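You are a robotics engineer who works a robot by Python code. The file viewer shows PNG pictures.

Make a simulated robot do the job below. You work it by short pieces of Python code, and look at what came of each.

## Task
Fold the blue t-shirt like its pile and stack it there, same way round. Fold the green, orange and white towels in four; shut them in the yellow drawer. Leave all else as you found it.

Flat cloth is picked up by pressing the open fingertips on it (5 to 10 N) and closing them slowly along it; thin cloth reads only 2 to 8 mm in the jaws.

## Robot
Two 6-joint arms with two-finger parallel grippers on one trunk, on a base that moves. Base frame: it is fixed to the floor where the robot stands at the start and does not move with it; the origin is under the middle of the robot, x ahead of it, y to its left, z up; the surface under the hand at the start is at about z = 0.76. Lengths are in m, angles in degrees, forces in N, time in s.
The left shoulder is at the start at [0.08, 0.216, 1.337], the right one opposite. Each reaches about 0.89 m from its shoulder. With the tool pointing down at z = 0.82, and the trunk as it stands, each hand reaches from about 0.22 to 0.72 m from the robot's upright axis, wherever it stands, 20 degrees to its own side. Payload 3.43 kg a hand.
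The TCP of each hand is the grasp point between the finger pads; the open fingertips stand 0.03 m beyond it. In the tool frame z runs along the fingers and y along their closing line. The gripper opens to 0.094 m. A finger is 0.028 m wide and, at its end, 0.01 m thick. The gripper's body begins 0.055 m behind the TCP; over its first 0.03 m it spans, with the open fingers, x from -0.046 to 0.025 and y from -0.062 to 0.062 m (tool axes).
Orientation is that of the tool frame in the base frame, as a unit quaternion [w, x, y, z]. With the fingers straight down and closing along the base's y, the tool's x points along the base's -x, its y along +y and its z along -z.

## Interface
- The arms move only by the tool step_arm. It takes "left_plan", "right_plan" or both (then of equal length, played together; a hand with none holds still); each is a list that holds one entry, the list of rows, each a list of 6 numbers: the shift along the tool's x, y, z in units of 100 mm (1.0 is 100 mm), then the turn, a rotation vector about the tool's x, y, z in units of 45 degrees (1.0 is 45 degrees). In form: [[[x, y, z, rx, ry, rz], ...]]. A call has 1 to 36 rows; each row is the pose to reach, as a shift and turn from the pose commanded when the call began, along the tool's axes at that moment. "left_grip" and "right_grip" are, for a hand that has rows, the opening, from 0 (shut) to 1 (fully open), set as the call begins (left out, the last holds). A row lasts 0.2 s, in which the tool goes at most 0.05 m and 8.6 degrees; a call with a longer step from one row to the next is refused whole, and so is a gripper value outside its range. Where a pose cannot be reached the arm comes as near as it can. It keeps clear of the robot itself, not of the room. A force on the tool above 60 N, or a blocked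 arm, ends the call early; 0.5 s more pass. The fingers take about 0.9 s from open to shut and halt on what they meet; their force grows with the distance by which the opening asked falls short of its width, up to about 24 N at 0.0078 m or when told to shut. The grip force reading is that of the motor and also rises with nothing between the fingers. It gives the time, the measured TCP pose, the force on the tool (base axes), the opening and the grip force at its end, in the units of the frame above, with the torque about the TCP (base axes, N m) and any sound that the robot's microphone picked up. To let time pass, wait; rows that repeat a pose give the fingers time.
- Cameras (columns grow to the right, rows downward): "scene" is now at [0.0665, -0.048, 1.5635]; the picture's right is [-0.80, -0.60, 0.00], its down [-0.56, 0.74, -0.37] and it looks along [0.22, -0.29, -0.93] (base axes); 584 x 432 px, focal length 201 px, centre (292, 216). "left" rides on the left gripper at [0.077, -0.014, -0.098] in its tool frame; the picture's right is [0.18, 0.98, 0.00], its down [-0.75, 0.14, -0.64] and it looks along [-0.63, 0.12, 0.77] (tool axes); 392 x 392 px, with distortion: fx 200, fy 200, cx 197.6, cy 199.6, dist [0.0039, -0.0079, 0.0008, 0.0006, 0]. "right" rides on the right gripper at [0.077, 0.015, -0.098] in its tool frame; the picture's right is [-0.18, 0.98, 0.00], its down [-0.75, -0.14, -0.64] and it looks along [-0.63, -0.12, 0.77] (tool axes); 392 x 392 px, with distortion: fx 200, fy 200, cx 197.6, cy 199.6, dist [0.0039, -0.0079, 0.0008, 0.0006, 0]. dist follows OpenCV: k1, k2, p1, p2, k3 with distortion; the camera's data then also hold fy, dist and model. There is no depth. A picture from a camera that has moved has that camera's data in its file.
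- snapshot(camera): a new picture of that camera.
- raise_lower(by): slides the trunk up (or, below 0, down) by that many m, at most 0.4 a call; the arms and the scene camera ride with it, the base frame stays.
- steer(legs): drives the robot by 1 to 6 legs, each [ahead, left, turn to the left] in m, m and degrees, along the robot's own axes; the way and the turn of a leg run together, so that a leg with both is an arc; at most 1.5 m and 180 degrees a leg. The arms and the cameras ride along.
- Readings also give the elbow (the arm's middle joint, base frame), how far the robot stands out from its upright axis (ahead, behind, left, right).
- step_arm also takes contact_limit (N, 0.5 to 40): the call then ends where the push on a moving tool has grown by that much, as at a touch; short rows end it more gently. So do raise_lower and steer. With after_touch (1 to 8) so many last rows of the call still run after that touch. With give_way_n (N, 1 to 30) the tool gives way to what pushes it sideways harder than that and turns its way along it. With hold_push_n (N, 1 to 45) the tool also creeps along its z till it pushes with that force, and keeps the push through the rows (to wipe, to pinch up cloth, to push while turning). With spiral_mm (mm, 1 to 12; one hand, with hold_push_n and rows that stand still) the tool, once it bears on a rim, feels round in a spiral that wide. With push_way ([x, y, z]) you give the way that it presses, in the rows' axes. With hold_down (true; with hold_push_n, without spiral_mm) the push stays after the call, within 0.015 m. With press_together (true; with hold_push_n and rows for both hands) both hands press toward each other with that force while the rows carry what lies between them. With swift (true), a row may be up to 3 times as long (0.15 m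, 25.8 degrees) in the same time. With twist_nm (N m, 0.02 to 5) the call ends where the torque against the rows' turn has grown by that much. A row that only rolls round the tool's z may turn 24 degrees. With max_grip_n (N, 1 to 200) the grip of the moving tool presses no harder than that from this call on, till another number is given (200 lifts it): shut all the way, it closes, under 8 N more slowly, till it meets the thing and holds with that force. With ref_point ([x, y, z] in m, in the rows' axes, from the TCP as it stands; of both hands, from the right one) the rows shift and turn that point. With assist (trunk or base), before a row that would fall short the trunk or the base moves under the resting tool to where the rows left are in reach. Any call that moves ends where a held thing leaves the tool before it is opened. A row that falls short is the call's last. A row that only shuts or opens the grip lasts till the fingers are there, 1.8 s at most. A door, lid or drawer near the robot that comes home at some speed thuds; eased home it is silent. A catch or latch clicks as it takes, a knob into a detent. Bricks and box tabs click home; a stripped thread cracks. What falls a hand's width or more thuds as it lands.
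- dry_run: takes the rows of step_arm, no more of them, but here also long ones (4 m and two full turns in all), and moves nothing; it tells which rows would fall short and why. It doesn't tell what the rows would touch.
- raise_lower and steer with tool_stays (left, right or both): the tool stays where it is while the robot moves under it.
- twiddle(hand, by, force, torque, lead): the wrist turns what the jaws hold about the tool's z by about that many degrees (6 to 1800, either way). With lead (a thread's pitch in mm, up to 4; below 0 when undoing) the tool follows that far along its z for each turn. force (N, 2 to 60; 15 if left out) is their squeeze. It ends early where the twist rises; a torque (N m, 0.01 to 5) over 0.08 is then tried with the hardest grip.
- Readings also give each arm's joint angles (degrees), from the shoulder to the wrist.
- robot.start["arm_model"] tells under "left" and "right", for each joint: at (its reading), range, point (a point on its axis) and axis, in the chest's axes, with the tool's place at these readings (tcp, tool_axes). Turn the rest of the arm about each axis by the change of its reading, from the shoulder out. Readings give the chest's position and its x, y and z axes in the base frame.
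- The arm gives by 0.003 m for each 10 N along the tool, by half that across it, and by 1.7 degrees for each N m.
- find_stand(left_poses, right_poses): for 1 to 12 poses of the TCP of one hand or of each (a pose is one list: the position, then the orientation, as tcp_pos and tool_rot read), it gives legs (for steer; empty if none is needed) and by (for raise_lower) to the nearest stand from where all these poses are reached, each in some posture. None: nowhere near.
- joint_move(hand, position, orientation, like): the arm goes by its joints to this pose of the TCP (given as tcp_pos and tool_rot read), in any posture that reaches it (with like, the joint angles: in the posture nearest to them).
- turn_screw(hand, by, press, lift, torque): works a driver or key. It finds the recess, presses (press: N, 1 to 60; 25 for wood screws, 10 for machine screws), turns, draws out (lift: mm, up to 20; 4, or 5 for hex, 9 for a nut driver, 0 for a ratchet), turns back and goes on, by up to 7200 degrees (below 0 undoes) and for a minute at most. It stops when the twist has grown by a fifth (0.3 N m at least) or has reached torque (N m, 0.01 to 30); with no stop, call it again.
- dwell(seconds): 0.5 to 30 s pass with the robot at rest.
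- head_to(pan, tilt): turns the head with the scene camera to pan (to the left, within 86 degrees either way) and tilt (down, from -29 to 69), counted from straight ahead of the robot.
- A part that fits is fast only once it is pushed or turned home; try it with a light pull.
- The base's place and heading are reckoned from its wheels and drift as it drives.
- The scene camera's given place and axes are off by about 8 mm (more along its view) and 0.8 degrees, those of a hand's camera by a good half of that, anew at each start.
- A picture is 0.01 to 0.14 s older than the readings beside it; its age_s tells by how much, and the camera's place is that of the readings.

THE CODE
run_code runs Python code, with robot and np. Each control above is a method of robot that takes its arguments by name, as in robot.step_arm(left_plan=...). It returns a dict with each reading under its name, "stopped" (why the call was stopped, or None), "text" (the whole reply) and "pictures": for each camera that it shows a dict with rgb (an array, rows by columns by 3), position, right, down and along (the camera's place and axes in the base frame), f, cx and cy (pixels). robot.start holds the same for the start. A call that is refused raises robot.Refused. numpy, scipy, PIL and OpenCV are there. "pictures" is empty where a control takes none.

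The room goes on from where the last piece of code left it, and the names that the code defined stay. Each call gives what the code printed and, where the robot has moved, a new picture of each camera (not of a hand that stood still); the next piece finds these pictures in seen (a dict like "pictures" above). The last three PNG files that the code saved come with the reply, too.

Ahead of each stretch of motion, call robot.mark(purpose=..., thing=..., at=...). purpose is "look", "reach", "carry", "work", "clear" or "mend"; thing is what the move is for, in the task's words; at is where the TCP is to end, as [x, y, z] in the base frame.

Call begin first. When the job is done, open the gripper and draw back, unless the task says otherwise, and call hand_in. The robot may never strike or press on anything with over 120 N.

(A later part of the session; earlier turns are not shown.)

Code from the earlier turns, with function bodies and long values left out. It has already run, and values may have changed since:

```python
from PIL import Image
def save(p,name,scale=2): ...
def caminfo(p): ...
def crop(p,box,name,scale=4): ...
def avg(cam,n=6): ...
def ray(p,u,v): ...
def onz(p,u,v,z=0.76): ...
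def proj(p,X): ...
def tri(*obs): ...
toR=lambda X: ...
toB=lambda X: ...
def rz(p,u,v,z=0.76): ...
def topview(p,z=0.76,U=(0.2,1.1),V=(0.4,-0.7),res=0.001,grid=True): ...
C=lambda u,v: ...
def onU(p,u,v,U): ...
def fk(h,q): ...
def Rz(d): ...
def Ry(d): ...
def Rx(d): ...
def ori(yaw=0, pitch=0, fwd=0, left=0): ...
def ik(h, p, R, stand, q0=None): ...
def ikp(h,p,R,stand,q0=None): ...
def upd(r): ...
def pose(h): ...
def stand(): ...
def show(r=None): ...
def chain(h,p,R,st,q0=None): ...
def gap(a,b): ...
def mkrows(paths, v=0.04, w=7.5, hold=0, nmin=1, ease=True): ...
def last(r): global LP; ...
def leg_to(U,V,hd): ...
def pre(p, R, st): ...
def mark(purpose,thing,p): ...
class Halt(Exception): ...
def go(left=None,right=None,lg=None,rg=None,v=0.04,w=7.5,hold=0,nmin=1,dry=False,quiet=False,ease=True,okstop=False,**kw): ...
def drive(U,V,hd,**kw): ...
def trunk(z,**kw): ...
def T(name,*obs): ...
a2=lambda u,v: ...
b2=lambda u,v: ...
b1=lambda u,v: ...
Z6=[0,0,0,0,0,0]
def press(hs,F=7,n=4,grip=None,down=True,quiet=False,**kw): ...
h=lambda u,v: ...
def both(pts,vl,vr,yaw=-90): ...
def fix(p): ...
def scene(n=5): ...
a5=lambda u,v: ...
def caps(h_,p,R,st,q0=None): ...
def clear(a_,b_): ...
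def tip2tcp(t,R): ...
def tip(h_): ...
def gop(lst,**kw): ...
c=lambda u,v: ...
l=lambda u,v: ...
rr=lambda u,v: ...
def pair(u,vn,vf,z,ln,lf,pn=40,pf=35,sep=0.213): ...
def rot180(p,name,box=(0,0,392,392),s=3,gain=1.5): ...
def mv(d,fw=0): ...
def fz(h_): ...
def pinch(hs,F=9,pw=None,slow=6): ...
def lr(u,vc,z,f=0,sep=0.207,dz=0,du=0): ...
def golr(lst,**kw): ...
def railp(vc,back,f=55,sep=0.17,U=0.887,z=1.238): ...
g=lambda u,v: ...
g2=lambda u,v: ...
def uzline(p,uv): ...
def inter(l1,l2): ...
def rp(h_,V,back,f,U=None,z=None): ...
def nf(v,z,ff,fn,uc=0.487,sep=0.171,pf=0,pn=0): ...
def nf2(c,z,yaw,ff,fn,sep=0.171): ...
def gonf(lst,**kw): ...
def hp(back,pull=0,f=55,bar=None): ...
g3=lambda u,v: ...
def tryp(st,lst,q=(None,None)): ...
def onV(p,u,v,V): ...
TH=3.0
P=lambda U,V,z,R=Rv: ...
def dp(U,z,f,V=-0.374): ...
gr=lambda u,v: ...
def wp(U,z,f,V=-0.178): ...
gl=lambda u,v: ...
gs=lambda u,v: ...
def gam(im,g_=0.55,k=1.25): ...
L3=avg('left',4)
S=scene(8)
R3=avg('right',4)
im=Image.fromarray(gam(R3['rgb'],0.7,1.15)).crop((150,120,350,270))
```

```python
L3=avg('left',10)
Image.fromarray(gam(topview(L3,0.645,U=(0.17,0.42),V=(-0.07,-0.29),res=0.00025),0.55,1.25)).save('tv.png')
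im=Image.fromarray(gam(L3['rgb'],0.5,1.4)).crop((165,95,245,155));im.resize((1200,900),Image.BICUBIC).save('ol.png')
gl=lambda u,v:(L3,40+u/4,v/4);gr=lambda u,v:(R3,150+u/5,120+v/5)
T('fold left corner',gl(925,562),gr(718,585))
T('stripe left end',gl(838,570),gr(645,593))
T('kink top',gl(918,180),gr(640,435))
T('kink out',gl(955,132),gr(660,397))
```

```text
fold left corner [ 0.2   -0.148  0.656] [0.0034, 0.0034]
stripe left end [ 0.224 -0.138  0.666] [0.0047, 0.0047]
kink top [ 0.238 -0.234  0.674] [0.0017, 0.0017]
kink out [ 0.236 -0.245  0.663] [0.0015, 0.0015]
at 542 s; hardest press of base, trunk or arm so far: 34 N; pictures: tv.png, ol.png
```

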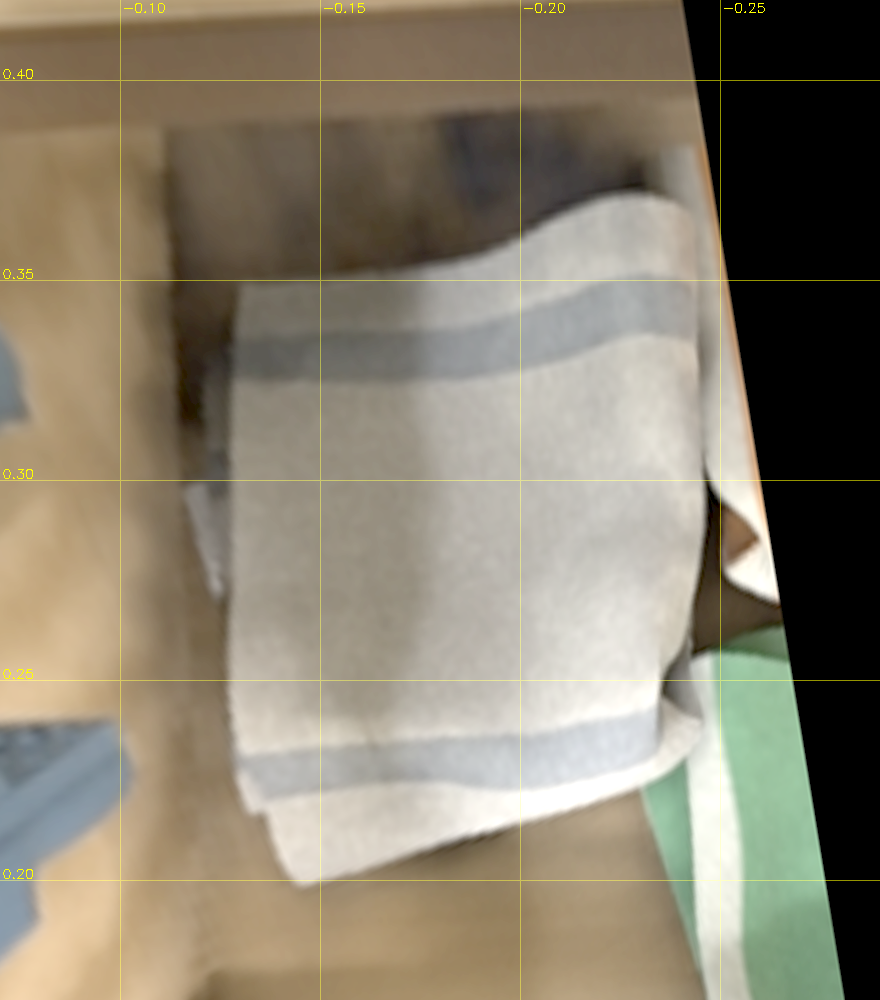

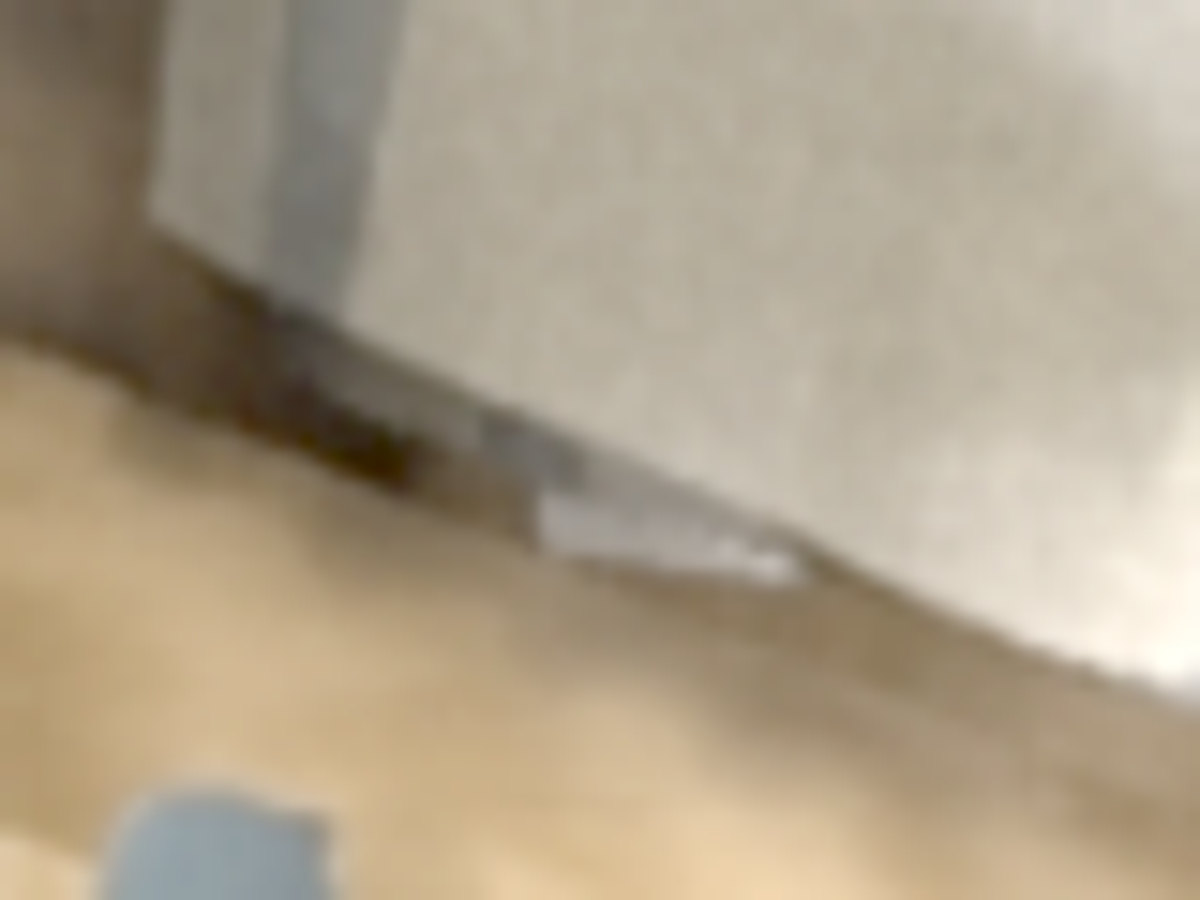

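```python
mark('mend','white towel',[0.2,-0.157,0.687])
Rv9=Rz(TH)@ori(90,0,0)
go(left=[P(0.238,-0.156,0.72,Rz(TH)@ori(90,0,6)),P(0.24,-0.156,0.68,Rv9),P(0.24,-0.156,0.658,Rv9)],v=0.018,lg=0.03)
L4=avg('left',3);Image.fromarray(gam(L4['rgb'],0.65,1.15)).crop((20,0,372,260)).resize((1056,780),Image.BICUBIC).save('ol0.png')
```

```text
  > left joints allow a turn about the tool's z of: [280.0, -50.0]
  > hardest press of base, trunk or arm so far: 34 N
  > stops so far: 1, the hardest at 74 N
t 543.9 stand [-0.147 -0.238  3.196  1.305] out [0.44, 0.39, 0.36, 0.36]
l [ 0.24  -0.156  0.688] z [ 0. -0. -1.] y [-1.   -0.05 -0.  ] F [-1.1 -0.   1.8] open 0.0029 gf 0.2 q [-26  -1   0  89   0 -88 116]
r [ 0.243 -0.424  0.882] z [ 0.58  0.03 -0.82] y [-0.81 -0.04 -0.58] F [-0.4 -0.5  2.4] open 0.0285 gf 0.2 q [ -3 -26   0 138  -2 -77 -87]
at 544 s; hardest press of base, trunk or arm so far: 34 N; pictures: scene, left, ol0.png
```

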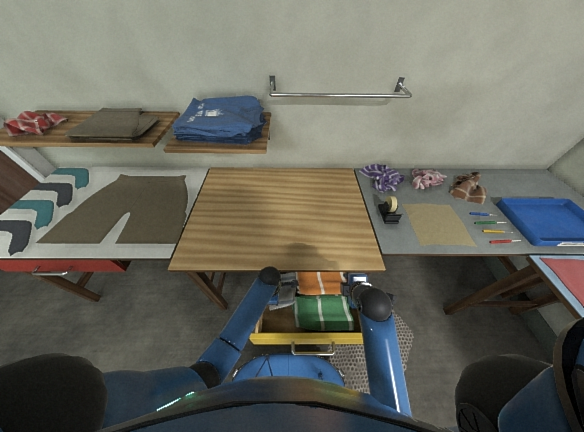

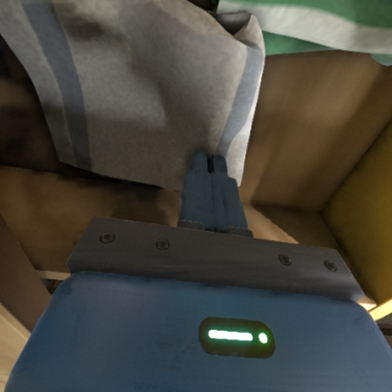

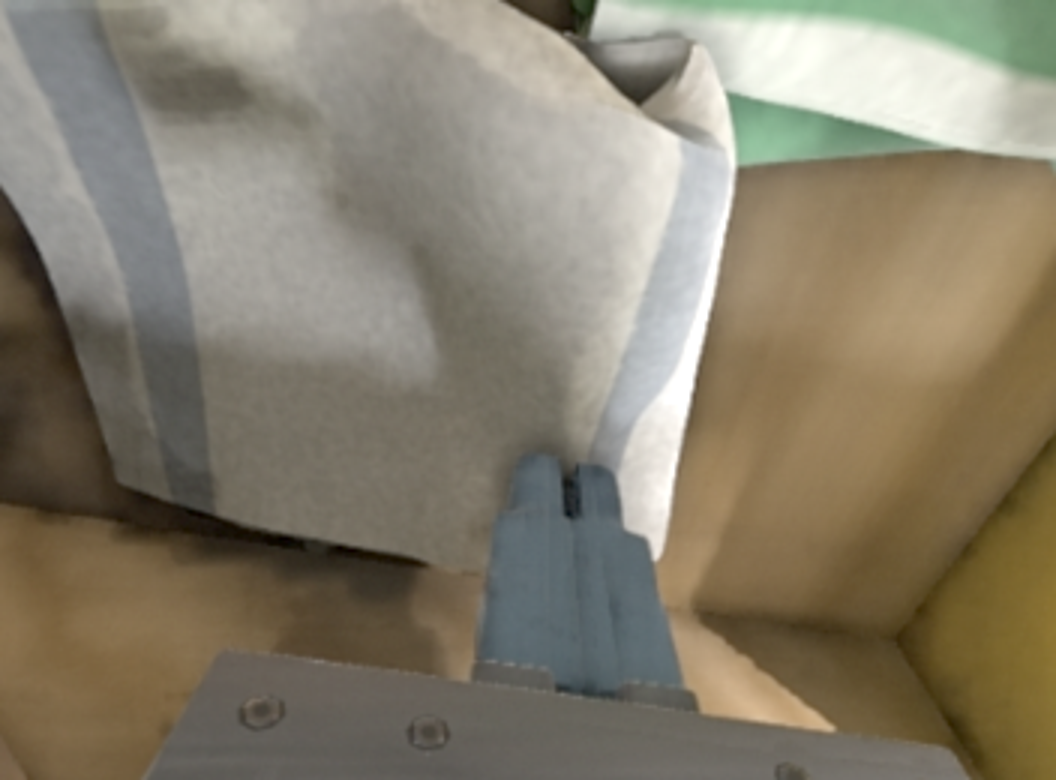

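```python
go(left=[P(0.211,-0.158,0.658,Rv9)],v=0.006)
L5=avg('left',3);Image.fromarray(gam(L5['rgb'],0.65,1.15)).crop((20,0,372,260)).resize((1056,780),Image.BICUBIC).save('ol.png')
a=topview(L4,0.66,U=(0.15,0.39),V=(-0.09,-0.27),res=0.0003);b=topview(L5,0.66,U=(0.15,0.39),V=(-0.09,-0.27),res=0.0003)
Image.fromarray(gam(np.hstack([a,b]),0.6,1.2)).save('tv.png')
```

```text
> left joints allow a turn about the tool's z of: [290.0, -50.0]
  > hardest press of base, trunk or arm so far: 34 N
  > stops so far: 1, the hardest at 74 N
t 545.4 stand [-0.147 -0.238  3.196  1.305] out [0.42, 0.39, 0.36, 0.36]
l [ 0.212 -0.158  0.688] z [-0. -0. -1.] y [-1.   -0.05  0.  ] F [ 0.3 -1.8  1.3] open 0.0029 gf 0.1 q [-29  -5   0  93   0 -88 118]
r [ 0.243 -0.424  0.882] z [ 0.58  0.03 -0.82] y [-0.81 -0.04 -0.58] F [-0.4 -0.4  2.6] open 0.0285 gf 0.0 q [ -3 -26   0 138  -2 -77 -87]
at 545 s; hardest press of base, trunk or arm so far: 34 N; pictures: scene, left, ol.png, tv.png
```

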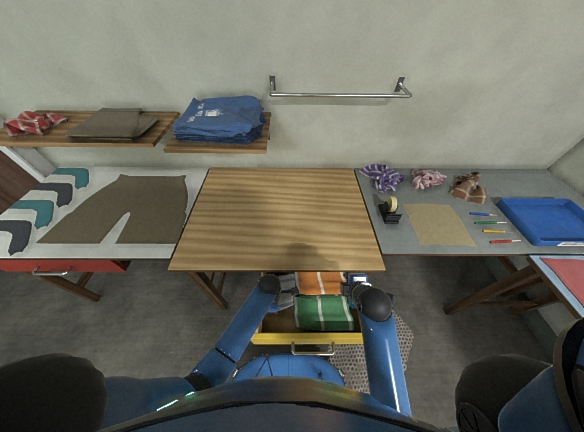

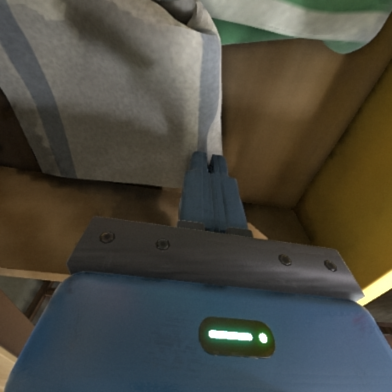

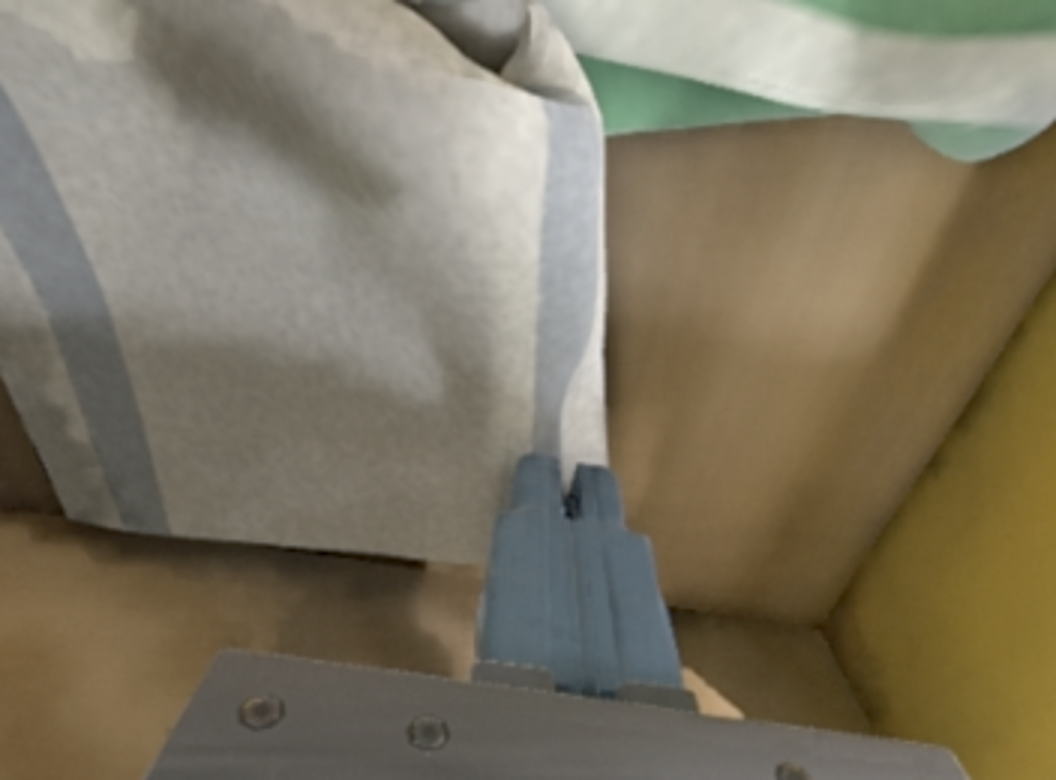

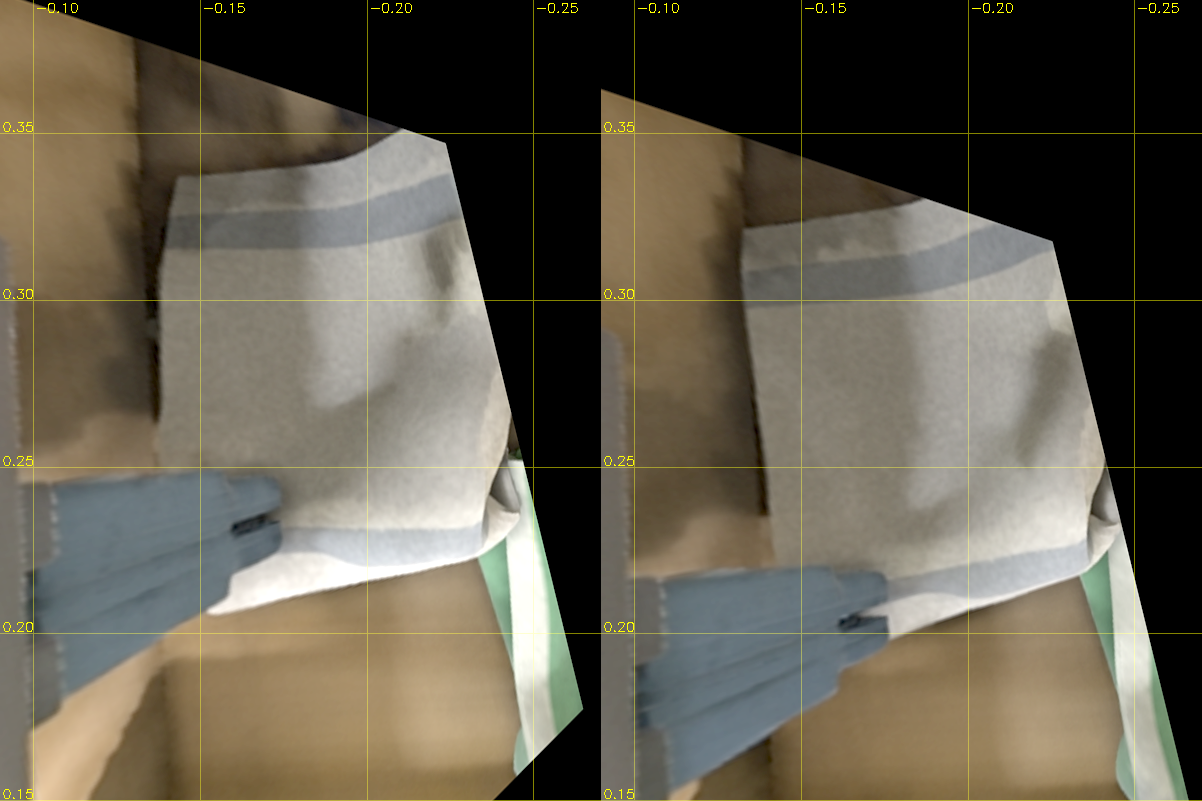

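```python
go(left=[P(0.211,-0.158,0.674,Rv9),P(0.229,-0.163,0.674,Rv9),P(0.23,-0.163,0.6565,Rv9)],v=0.008,quiet=True)
go(left=[P(0.201,-0.168,0.6565,Rv9)],v=0.006)
L6=avg('left',3)
go(left=[P(0.201,-0.168,0.69,Rv9),wp(0.215,0.785,25,-0.15)],v=0.02)
L7=avg('left',8)
a=topview(L6,0.66,U=(0.15,0.39),V=(-0.09,-0.27),res=0.0003);b=topview(L7,0.65,U=(0.15,0.39),V=(-0.09,-0.27),res=0.0003)
Image.fromarray(gam(np.hstack([a,b]),0.6,1.2)).save('tv.png')
Image.fromarray(gam(L7['rgb'],0.6,1.2)).crop((120,0,340,200)).resize((1100,1000),Image.BICUBIC).save('ol.png')
```

```text
> left joints allow a turn about the tool's z of: [290.0, -50.0]
  > hardest press of base, trunk or arm so far: 34 N
  > stops so far: 1, the hardest at 74 N
t 549.0 stand [-0.147 -0.239  3.196  1.305] out [0.42, 0.39, 0.36, 0.36]
l [ 0.201 -0.168  0.686] z [ 0.01  0.01 -1.  ] y [-1.   -0.05 -0.01] F [ 0.4 -0.   1.1] open 0.0029 gf 0.1 q [-32  -6   0  93   0 -88 121]
r [ 0.243 -0.424  0.882] z [ 0.58  0.03 -0.82] y [-0.81 -0.04 -0.58] F [-0.4 -0.5  2.5] open 0.0285 gf 0.1 q [ -3 -26   0 138  -2 -77 -87]
  > left joints allow a turn about the tool's z of: [300.0, -40.0]
  > hardest press of base, trunk or arm so far: 34 N
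  > stops so far: 1, the hardest at 74 N
t 551.2 stand [-0.147 -0.239  3.196  1.305] out [0.42, 0.39, 0.36, 0.36]
l [ 0.203 -0.155  0.813] z [ 0.42  0.02 -0.91] y [-0.91 -0.05 -0.42] F [-0.7 -0.2  0.5] open 0.0029 gf 0.0 q [-39 -18   0 123 -15 -86 127]
r [ 0.243 -0.424  0.882] z [ 0.58  0.03 -0.82] y [-0.81 -0.04 -0.58] F [-0.5 -0.2  2.4] open 0.0285 gf 0.0 q [ -3 -26   0 138  -2 -77 -87]
at 551 s; hardest press of base, trunk or arm so far: 34 N; pictures: scene, left, tv.png, ol.png
```

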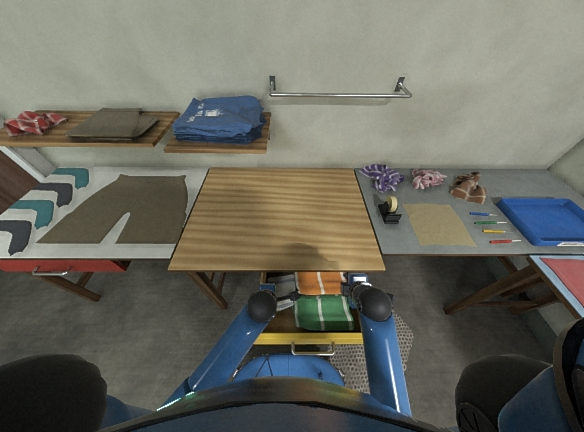

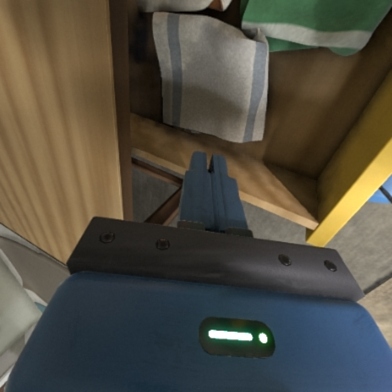

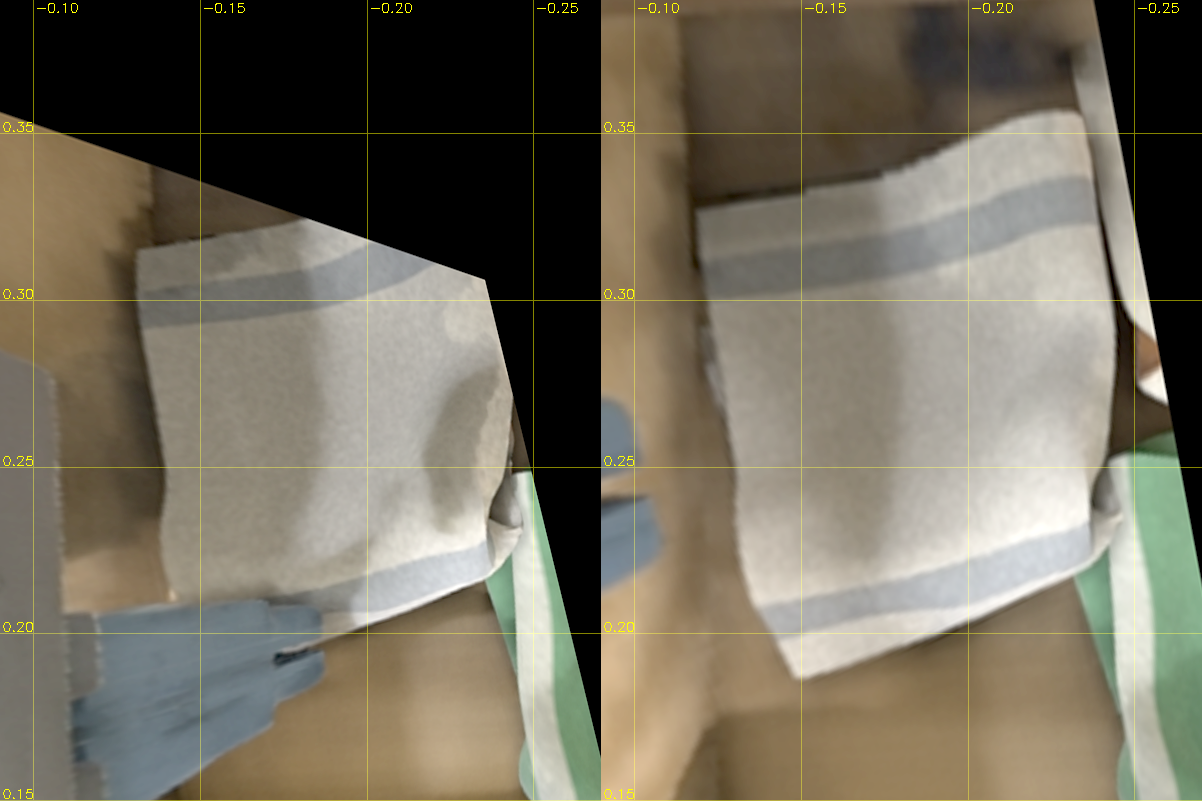

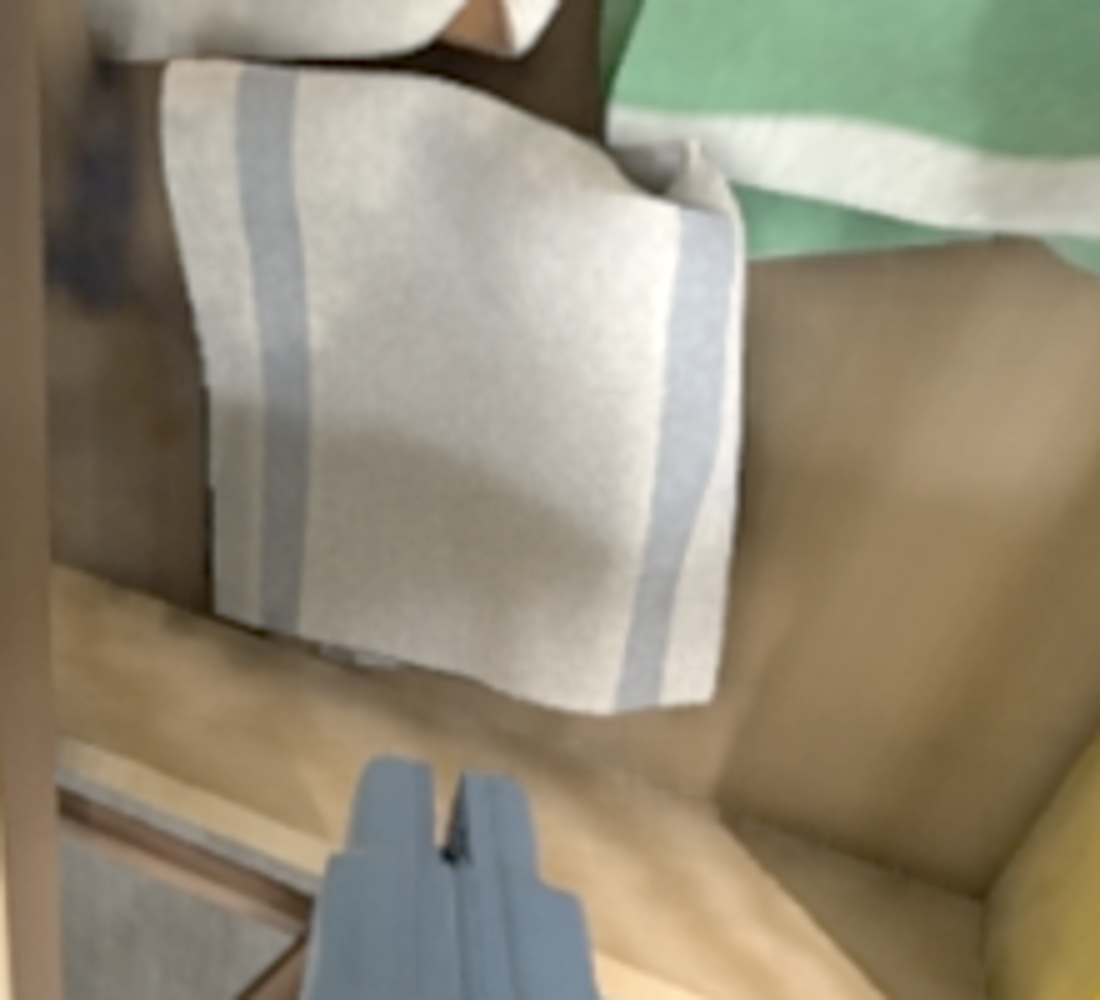

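```python
mark('reach','yellow drawer',[0.04,-0.326,0.685])
drive(-0.365,-0.135,3.0)
S=scene(8);R3=avg('right',4);L3=avg('left',3)
crop(S,(265,205,425,320),'c.png',7)
Image.fromarray(gam(R3['rgb'],0.75,1.15)).resize((980,980),Image.BICUBIC).save('or.png')
```

```text
> hardest press of base, trunk or arm so far: 34 N
  > stops so far: 1, the hardest at 74 N
t 553.7 stand [-0.349 -0.129  3.045  1.307] out [0.42, 0.37, 0.38, 0.36]
l [-0.016 -0.046  0.814] z [ 0.42  0.02 -0.91] y [-0.91 -0.04 -0.42] F [0.7 0.3 0.5] open 0.0029 gf 0.0 q [-40 -19   0 125 -16 -86 128]
r [ 0.024 -0.317  0.884] z [ 0.58  0.03 -0.82] y [-0.81 -0.04 -0.58] F [ 0.8 -1.   1.2] open 0.0285 gf 0.2 q [ -3 -29   0 140  -2 -76 -87]
at 554 s; hardest press of base, trunk or arm so far: 34 N; pictures: scene, right, left, c.png, or.png
```

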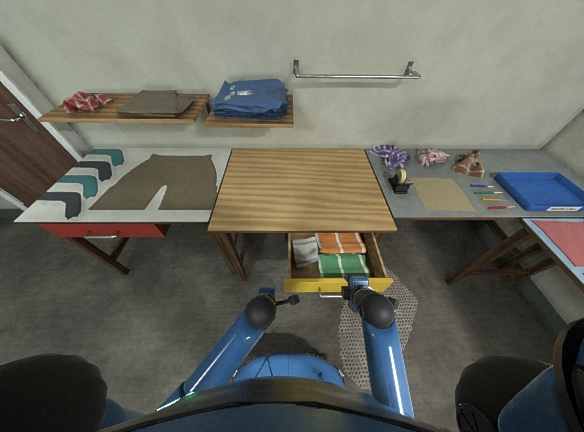

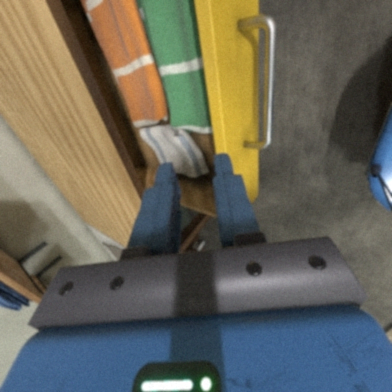

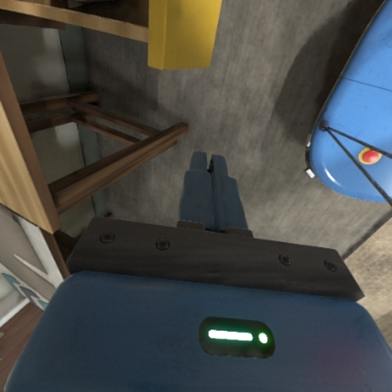

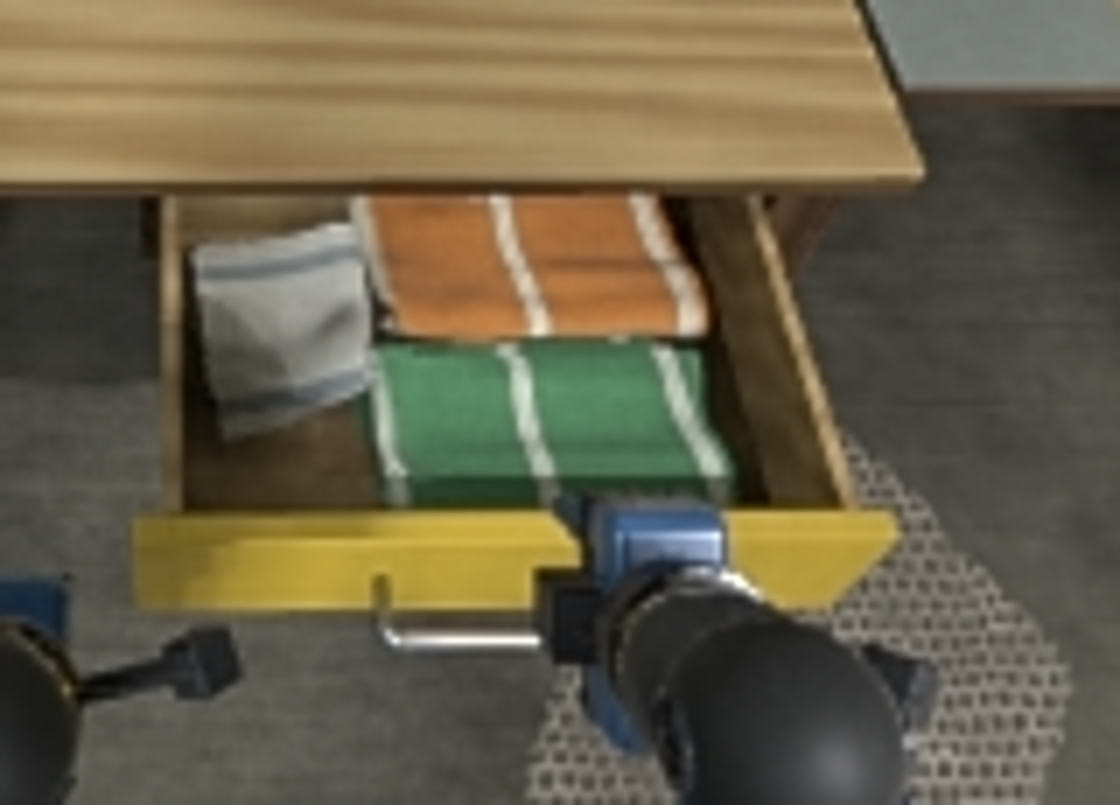

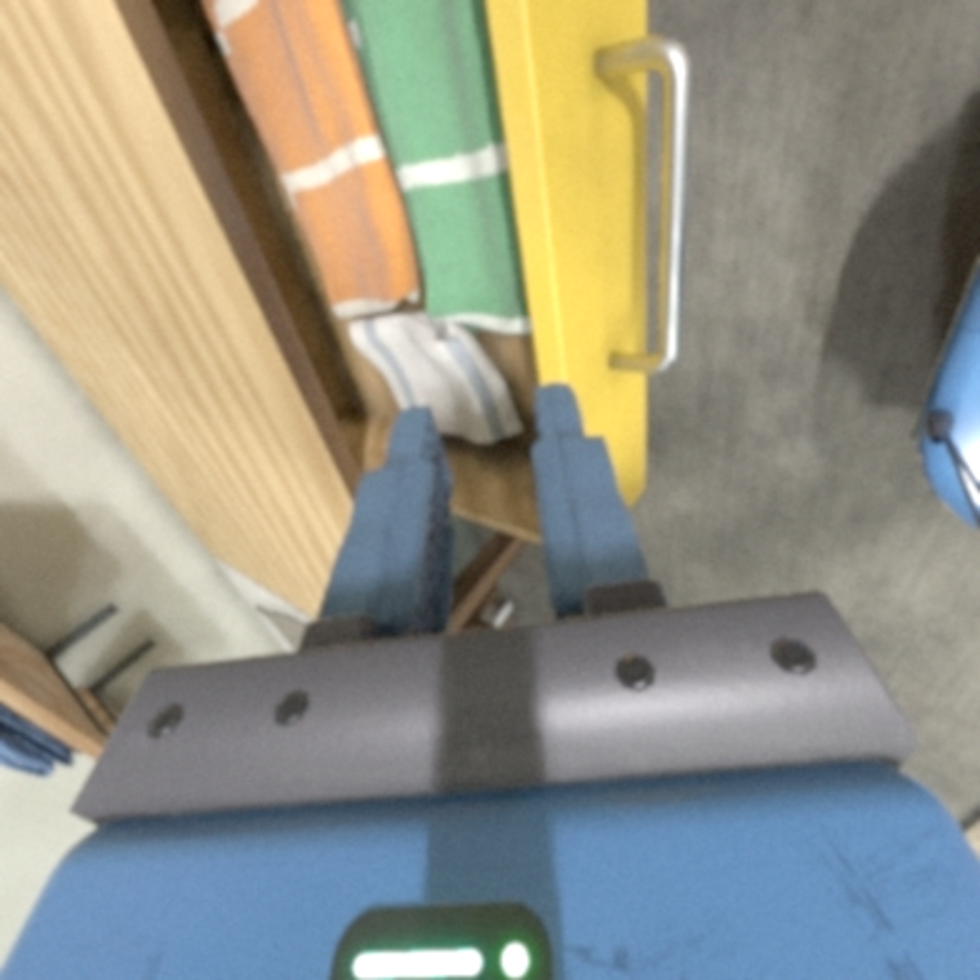

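```python
gr=lambda u,v:(R3,u/2.5,v/2.5);gs=lambda u,v:(S,265+u/7,205+v/7)
a=rz(*gr(676,75),0.675);b=rz(*gr(671,350),0.675);print(a,b,rz(*gr(606,65),0.675),rz(*gr(616,361),0.675),rz(*gs(390,641),0.675))
T('lbend',gr(668,360),gs(390,641))
e0=rz(*gs(0,182));e1=rz(*gs(922,178));print(e0,e1,np.degrees(np.arctan2(e1[0]-e0[0],e0[1]-e1[1])))
TH=3.0;dU=Rz(TH)@np.array([1.,0,0])
BAR=np.array([(a[0]+b[0])/2,-0.325,0.675])
d=go(right=[hp(0.05,0,48),hp(-0.017,0,48),hp(-0.017,-0.25,48)],v=0.03,dry=True)
for x in (hp(0.03,0,48),hp(-0.017,0,48),hp(-0.017,-0.125,48),hp(-0.017,-0.25,48)): ikp('right',*x,tuple(stand()))
```

```text
[ 0.06  -0.38   0.675] [ 0.0507 -0.252   0.675 ] [ 0.0934 -0.387   0.675 ] [ 0.0855 -0.239   0.675 ] [ 0.0487 -0.2503  0.675 ]
lbend [ 0.048 -0.249  0.682] [0.0015, 0.0015]
[0.3155 0.0152 0.76  ] [ 0.3528 -0.6213  0.76  ] 3.3558734631515352
17 rows: every row is in reach
r [ 0.011 -0.327  0.715] q [  1. -34.   0. 106.   1. -24. -91.] err 0.000 elb [-0.43 -0.35  0.99] wr [-0.14 -0.34  0.85]
r [ 0.046 -0.326  0.684] q [  0. -27.   0.  96.   1. -21. -91.] err 0.000 elb [-0.39 -0.35  0.97] wr [-0.11 -0.33  0.82]
r [ 0.171 -0.319  0.684] q [  0.  -9.   0.  83.   0. -26. -91.] err 0.000 elb [-0.28 -0.34  0.94] wr [ 0.02 -0.33  0.82]
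r [ 0.295 -0.312  0.684] q [  0.  12.   0.  58.   0. -23. -90.] err 0.000 elb [-0.14 -0.33  0.96] wr [ 0.14 -0.32  0.82]
at 554 s; hardest press of base, trunk or arm so far: 34 N; pictures: scene
```

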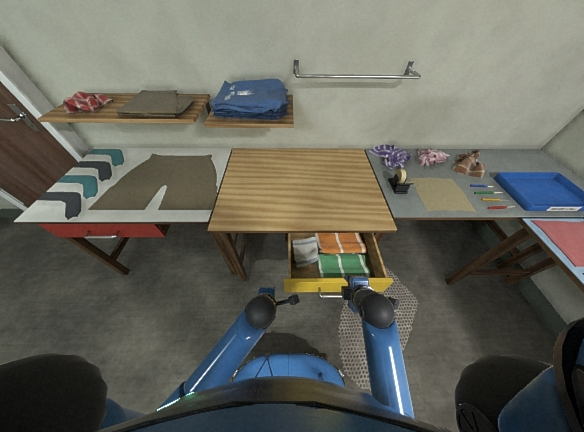

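```python
TH=3.5;dU=Rz(TH)@np.array([1.,0,0]);BAR=np.array([0.055,-0.322,0.675])
go(right=[hp(0.06,0,47),hp(0.018,0,48)],v=0.03,rg=0.34,quiet=True)
R4=avg('right',2);rot180(R4,'or0.png',box=(80,40,320,280),s=3,gain=1.3)
g3=lambda u,v:(R4,80+u/3,40+v/3)
print('bar should show at',(proj(R4,toB(BAR))-[80,40])*3)
```

```text
bar should show at [349.8786 345.3274]
at 556 s; hardest press of base, trunk or arm so far: 34 N; pictures: scene, right, or0.png
```

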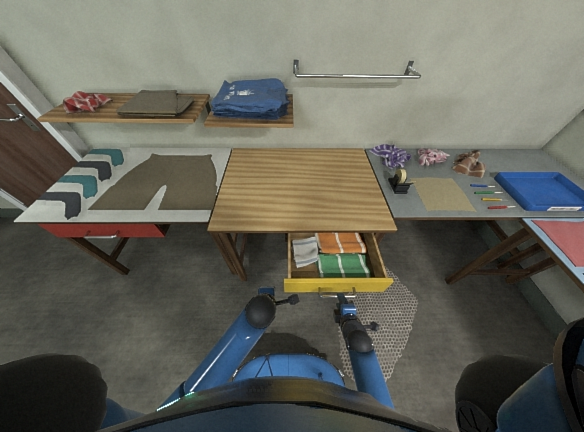

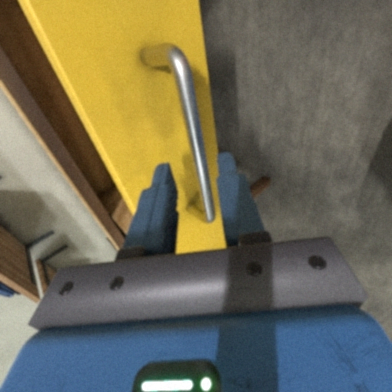

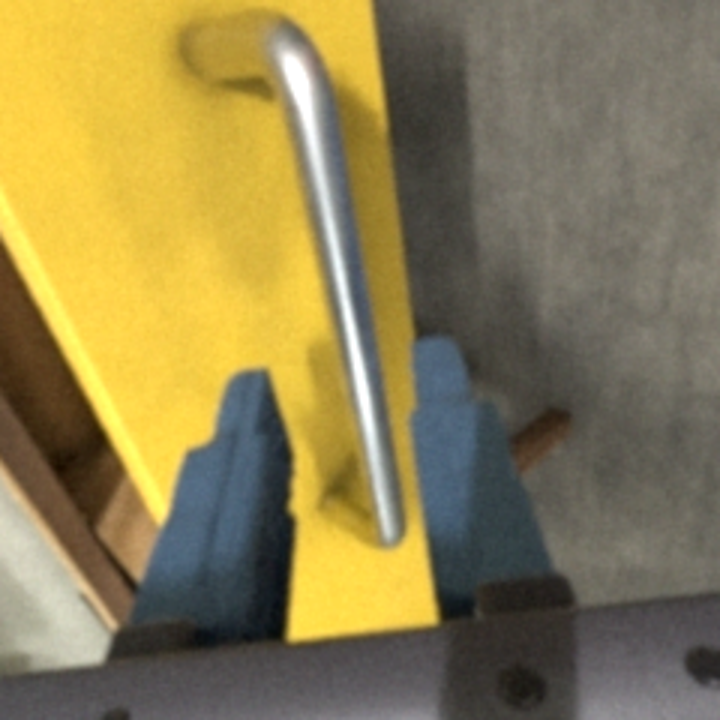

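```python
BAR=np.array([0.0535,-0.322,0.6735])
go(right=[hp(-0.016,0,48)],v=0.012,contact_limit=8,okstop=True,quiet=True)
r=upd(robot.step_arm(right_plan=[[Z6]],right_grip=0,max_grip_n=200));show(r)
p0,R0=pose('right')
mark('work','yellow drawer',p0+0.25*dU)
r=go(right=[(p0+0.262*dU,R0)],v=0.012,contact_limit=22,give_way_n=10,okstop=True)
print(pose('right')[0]-p0, np.linalg.norm(pose('right')[0]-p0));print([l for l in r['text'].split('\n') if 'sound' in l.lower() or 'click' in l or 'thud' in l])
S=scene(6);crop(S,(265,205,425,300),'c.png',7)
R4=avg('right',3);rot180(R4,'or.png',s=2,gain=1.3)
```

```text
> right joints allow a turn about the tool's z of: [260.0, -80.0]
  > hardest press of base, trunk or arm so far: 34 N
  > stops so far: 1, the hardest at 74 N
t 559.1 stand [-0.347 -0.129  3.045  1.307] out [0.43, 0.37, 0.38, 0.36]
l [-0.014 -0.046  0.814] z [ 0.42  0.02 -0.91] y [-0.91 -0.04 -0.42] F [-1.2 -1.1  1.6] open 0.0029 gf 0.0 q [-40 -19   0 125 -16 -86 128]
r [ 0.044 -0.322  0.683] z [ 0.74  0.05 -0.67] y [-0.67 -0.04 -0.74] F [-0.1 -0.3  2.6] open 0.0118 gf 24.0 q [  0 -27   0  97   2 -21 -92]
STOPPED: stopped in row 23 (right hand): the force on the tool changed by as much as was asked; the commanded pose now lies on the row's line, as far along as the tool got
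  > right joints allow a turn about the tool's z of: [260.0, -80.0]
  > heard: thud
  > hardest press of base, trunk or arm so far: 34 N
  > stops so far: 1, the hardest at 74 N
  > stopped in row 23 (right hand): the force on the tool changed by as much as was asked; the commanded pose now lies on the row's line, as far along as the tool got
t 570.4 stand [-0.348 -0.129  3.057  1.307] out [0.68, 0.37, 0.38, 0.36]
l [-0.014 -0.045  0.816] z [ 0.42  0.02 -0.91] y [-0.91 -0.04 -0.42] F [-0.5 -2.1 -0.1] open 0.0029 gf 0.1 q [-40 -19   0 126 -16 -86 128]
r [ 0.293 -0.307  0.682] z [ 0.73  0.05 -0.68] y [-0.68 -0.04 -0.73] F [-0.5 -2.5  2.1] open 0.0118 gf 23.7 q [  0  13   0  59   1 -24 -91]
[ 0.2497  0.0153 -0.0012] 0.2502079135439165
['heard: thud']
at 570 s; hardest press of base, trunk or arm so far: 34 N; pictures: scene, right, c.png, or.png
```

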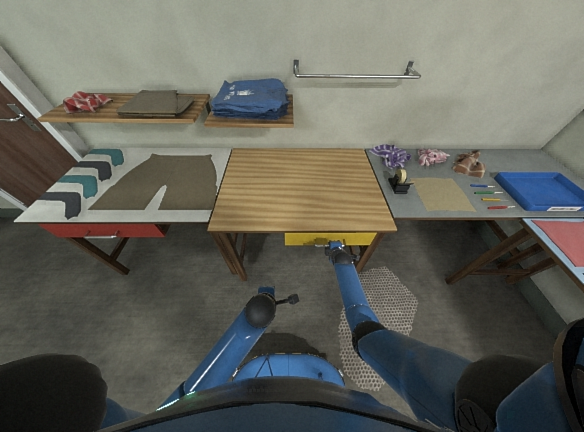

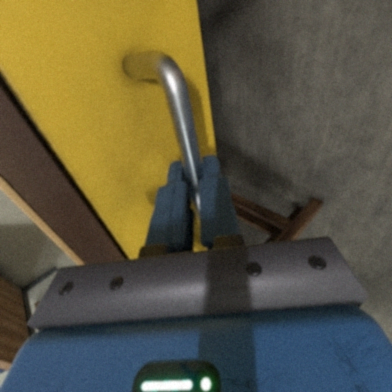

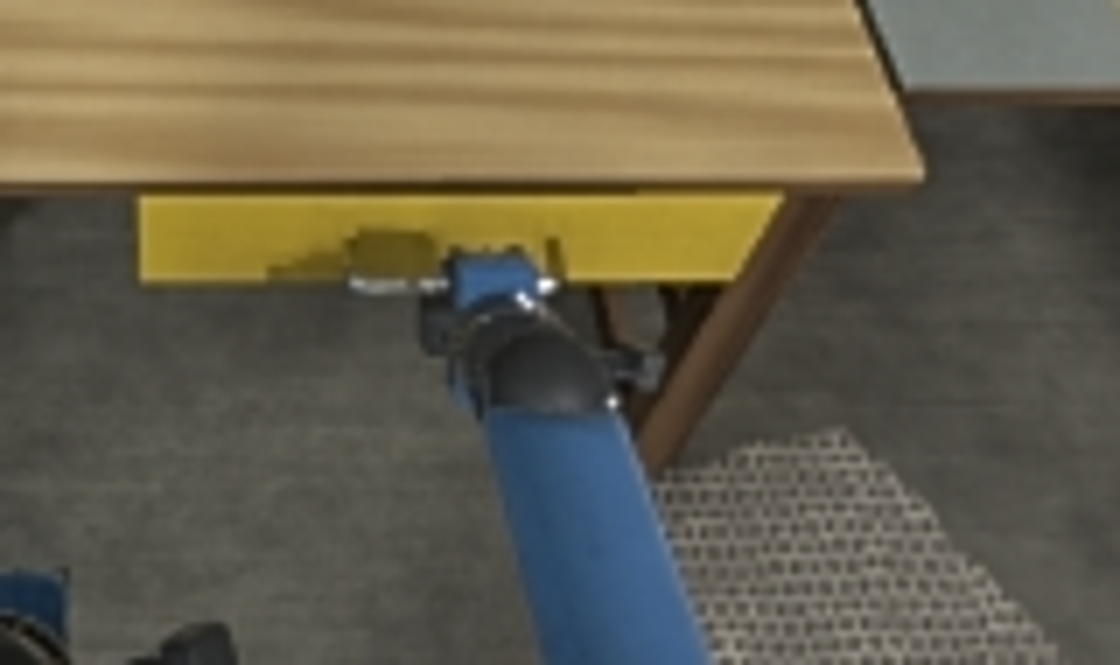

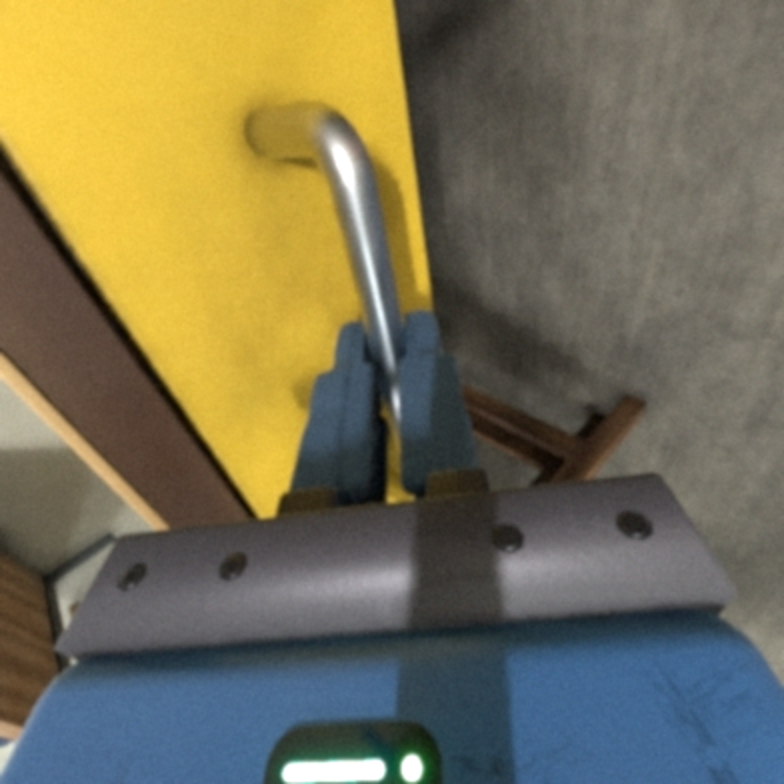

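```python
p1,R1_=pose('right')
mark('clear','yellow drawer',p1-0.14*R1_[:,2])
r=upd(robot.step_arm(right_plan=[[Z6]],right_grip=0.34))
go(left=[pose('left'),pose('left')],right=[(p1-0.04*R1_[:,2],R1_),(p1-0.17*R1_[:,2]+np.array([-0.03,-0.03,0]),R1_)],v=0.03,lg=0.5)
S=scene(8);save(S,'s.png',2)
crop(S,(190,60,320,140),'c.png',9)
crop(S,(265,205,425,300),'c2.png',7)
```

```text
> left joints allow a turn about the tool's z of: [300.0, -40.0]
  > right joints allow a turn about the tool's z of: [270.0, -70.0]
  > hardest press of base, trunk or arm so far: 34 N
  > stops so far: 1, the hardest at 74 N
t 574.6 stand [-0.347 -0.129  3.04   1.307] out [0.53, 0.37, 0.38, 0.36]
l [-0.016 -0.046  0.813] z [ 0.41  0.02 -0.91] y [-0.91 -0.04 -0.41] F [-1.  -1.9  0.1] open 0.0472 gf 0.1 q [-40 -20   0 125 -16 -86 128]
r [ 0.139 -0.346  0.797] z [ 0.73  0.05 -0.68] y [-0.68 -0.04 -0.73] F [1.1 0.3 0.5] open 0.0318 gf 0.0 q [   7  -17    0  112    8  -48 -100]
at 575 s; hardest press of base, trunk or arm so far: 34 N; pictures: scene, right, left, s.png, c.png, c2.png
```

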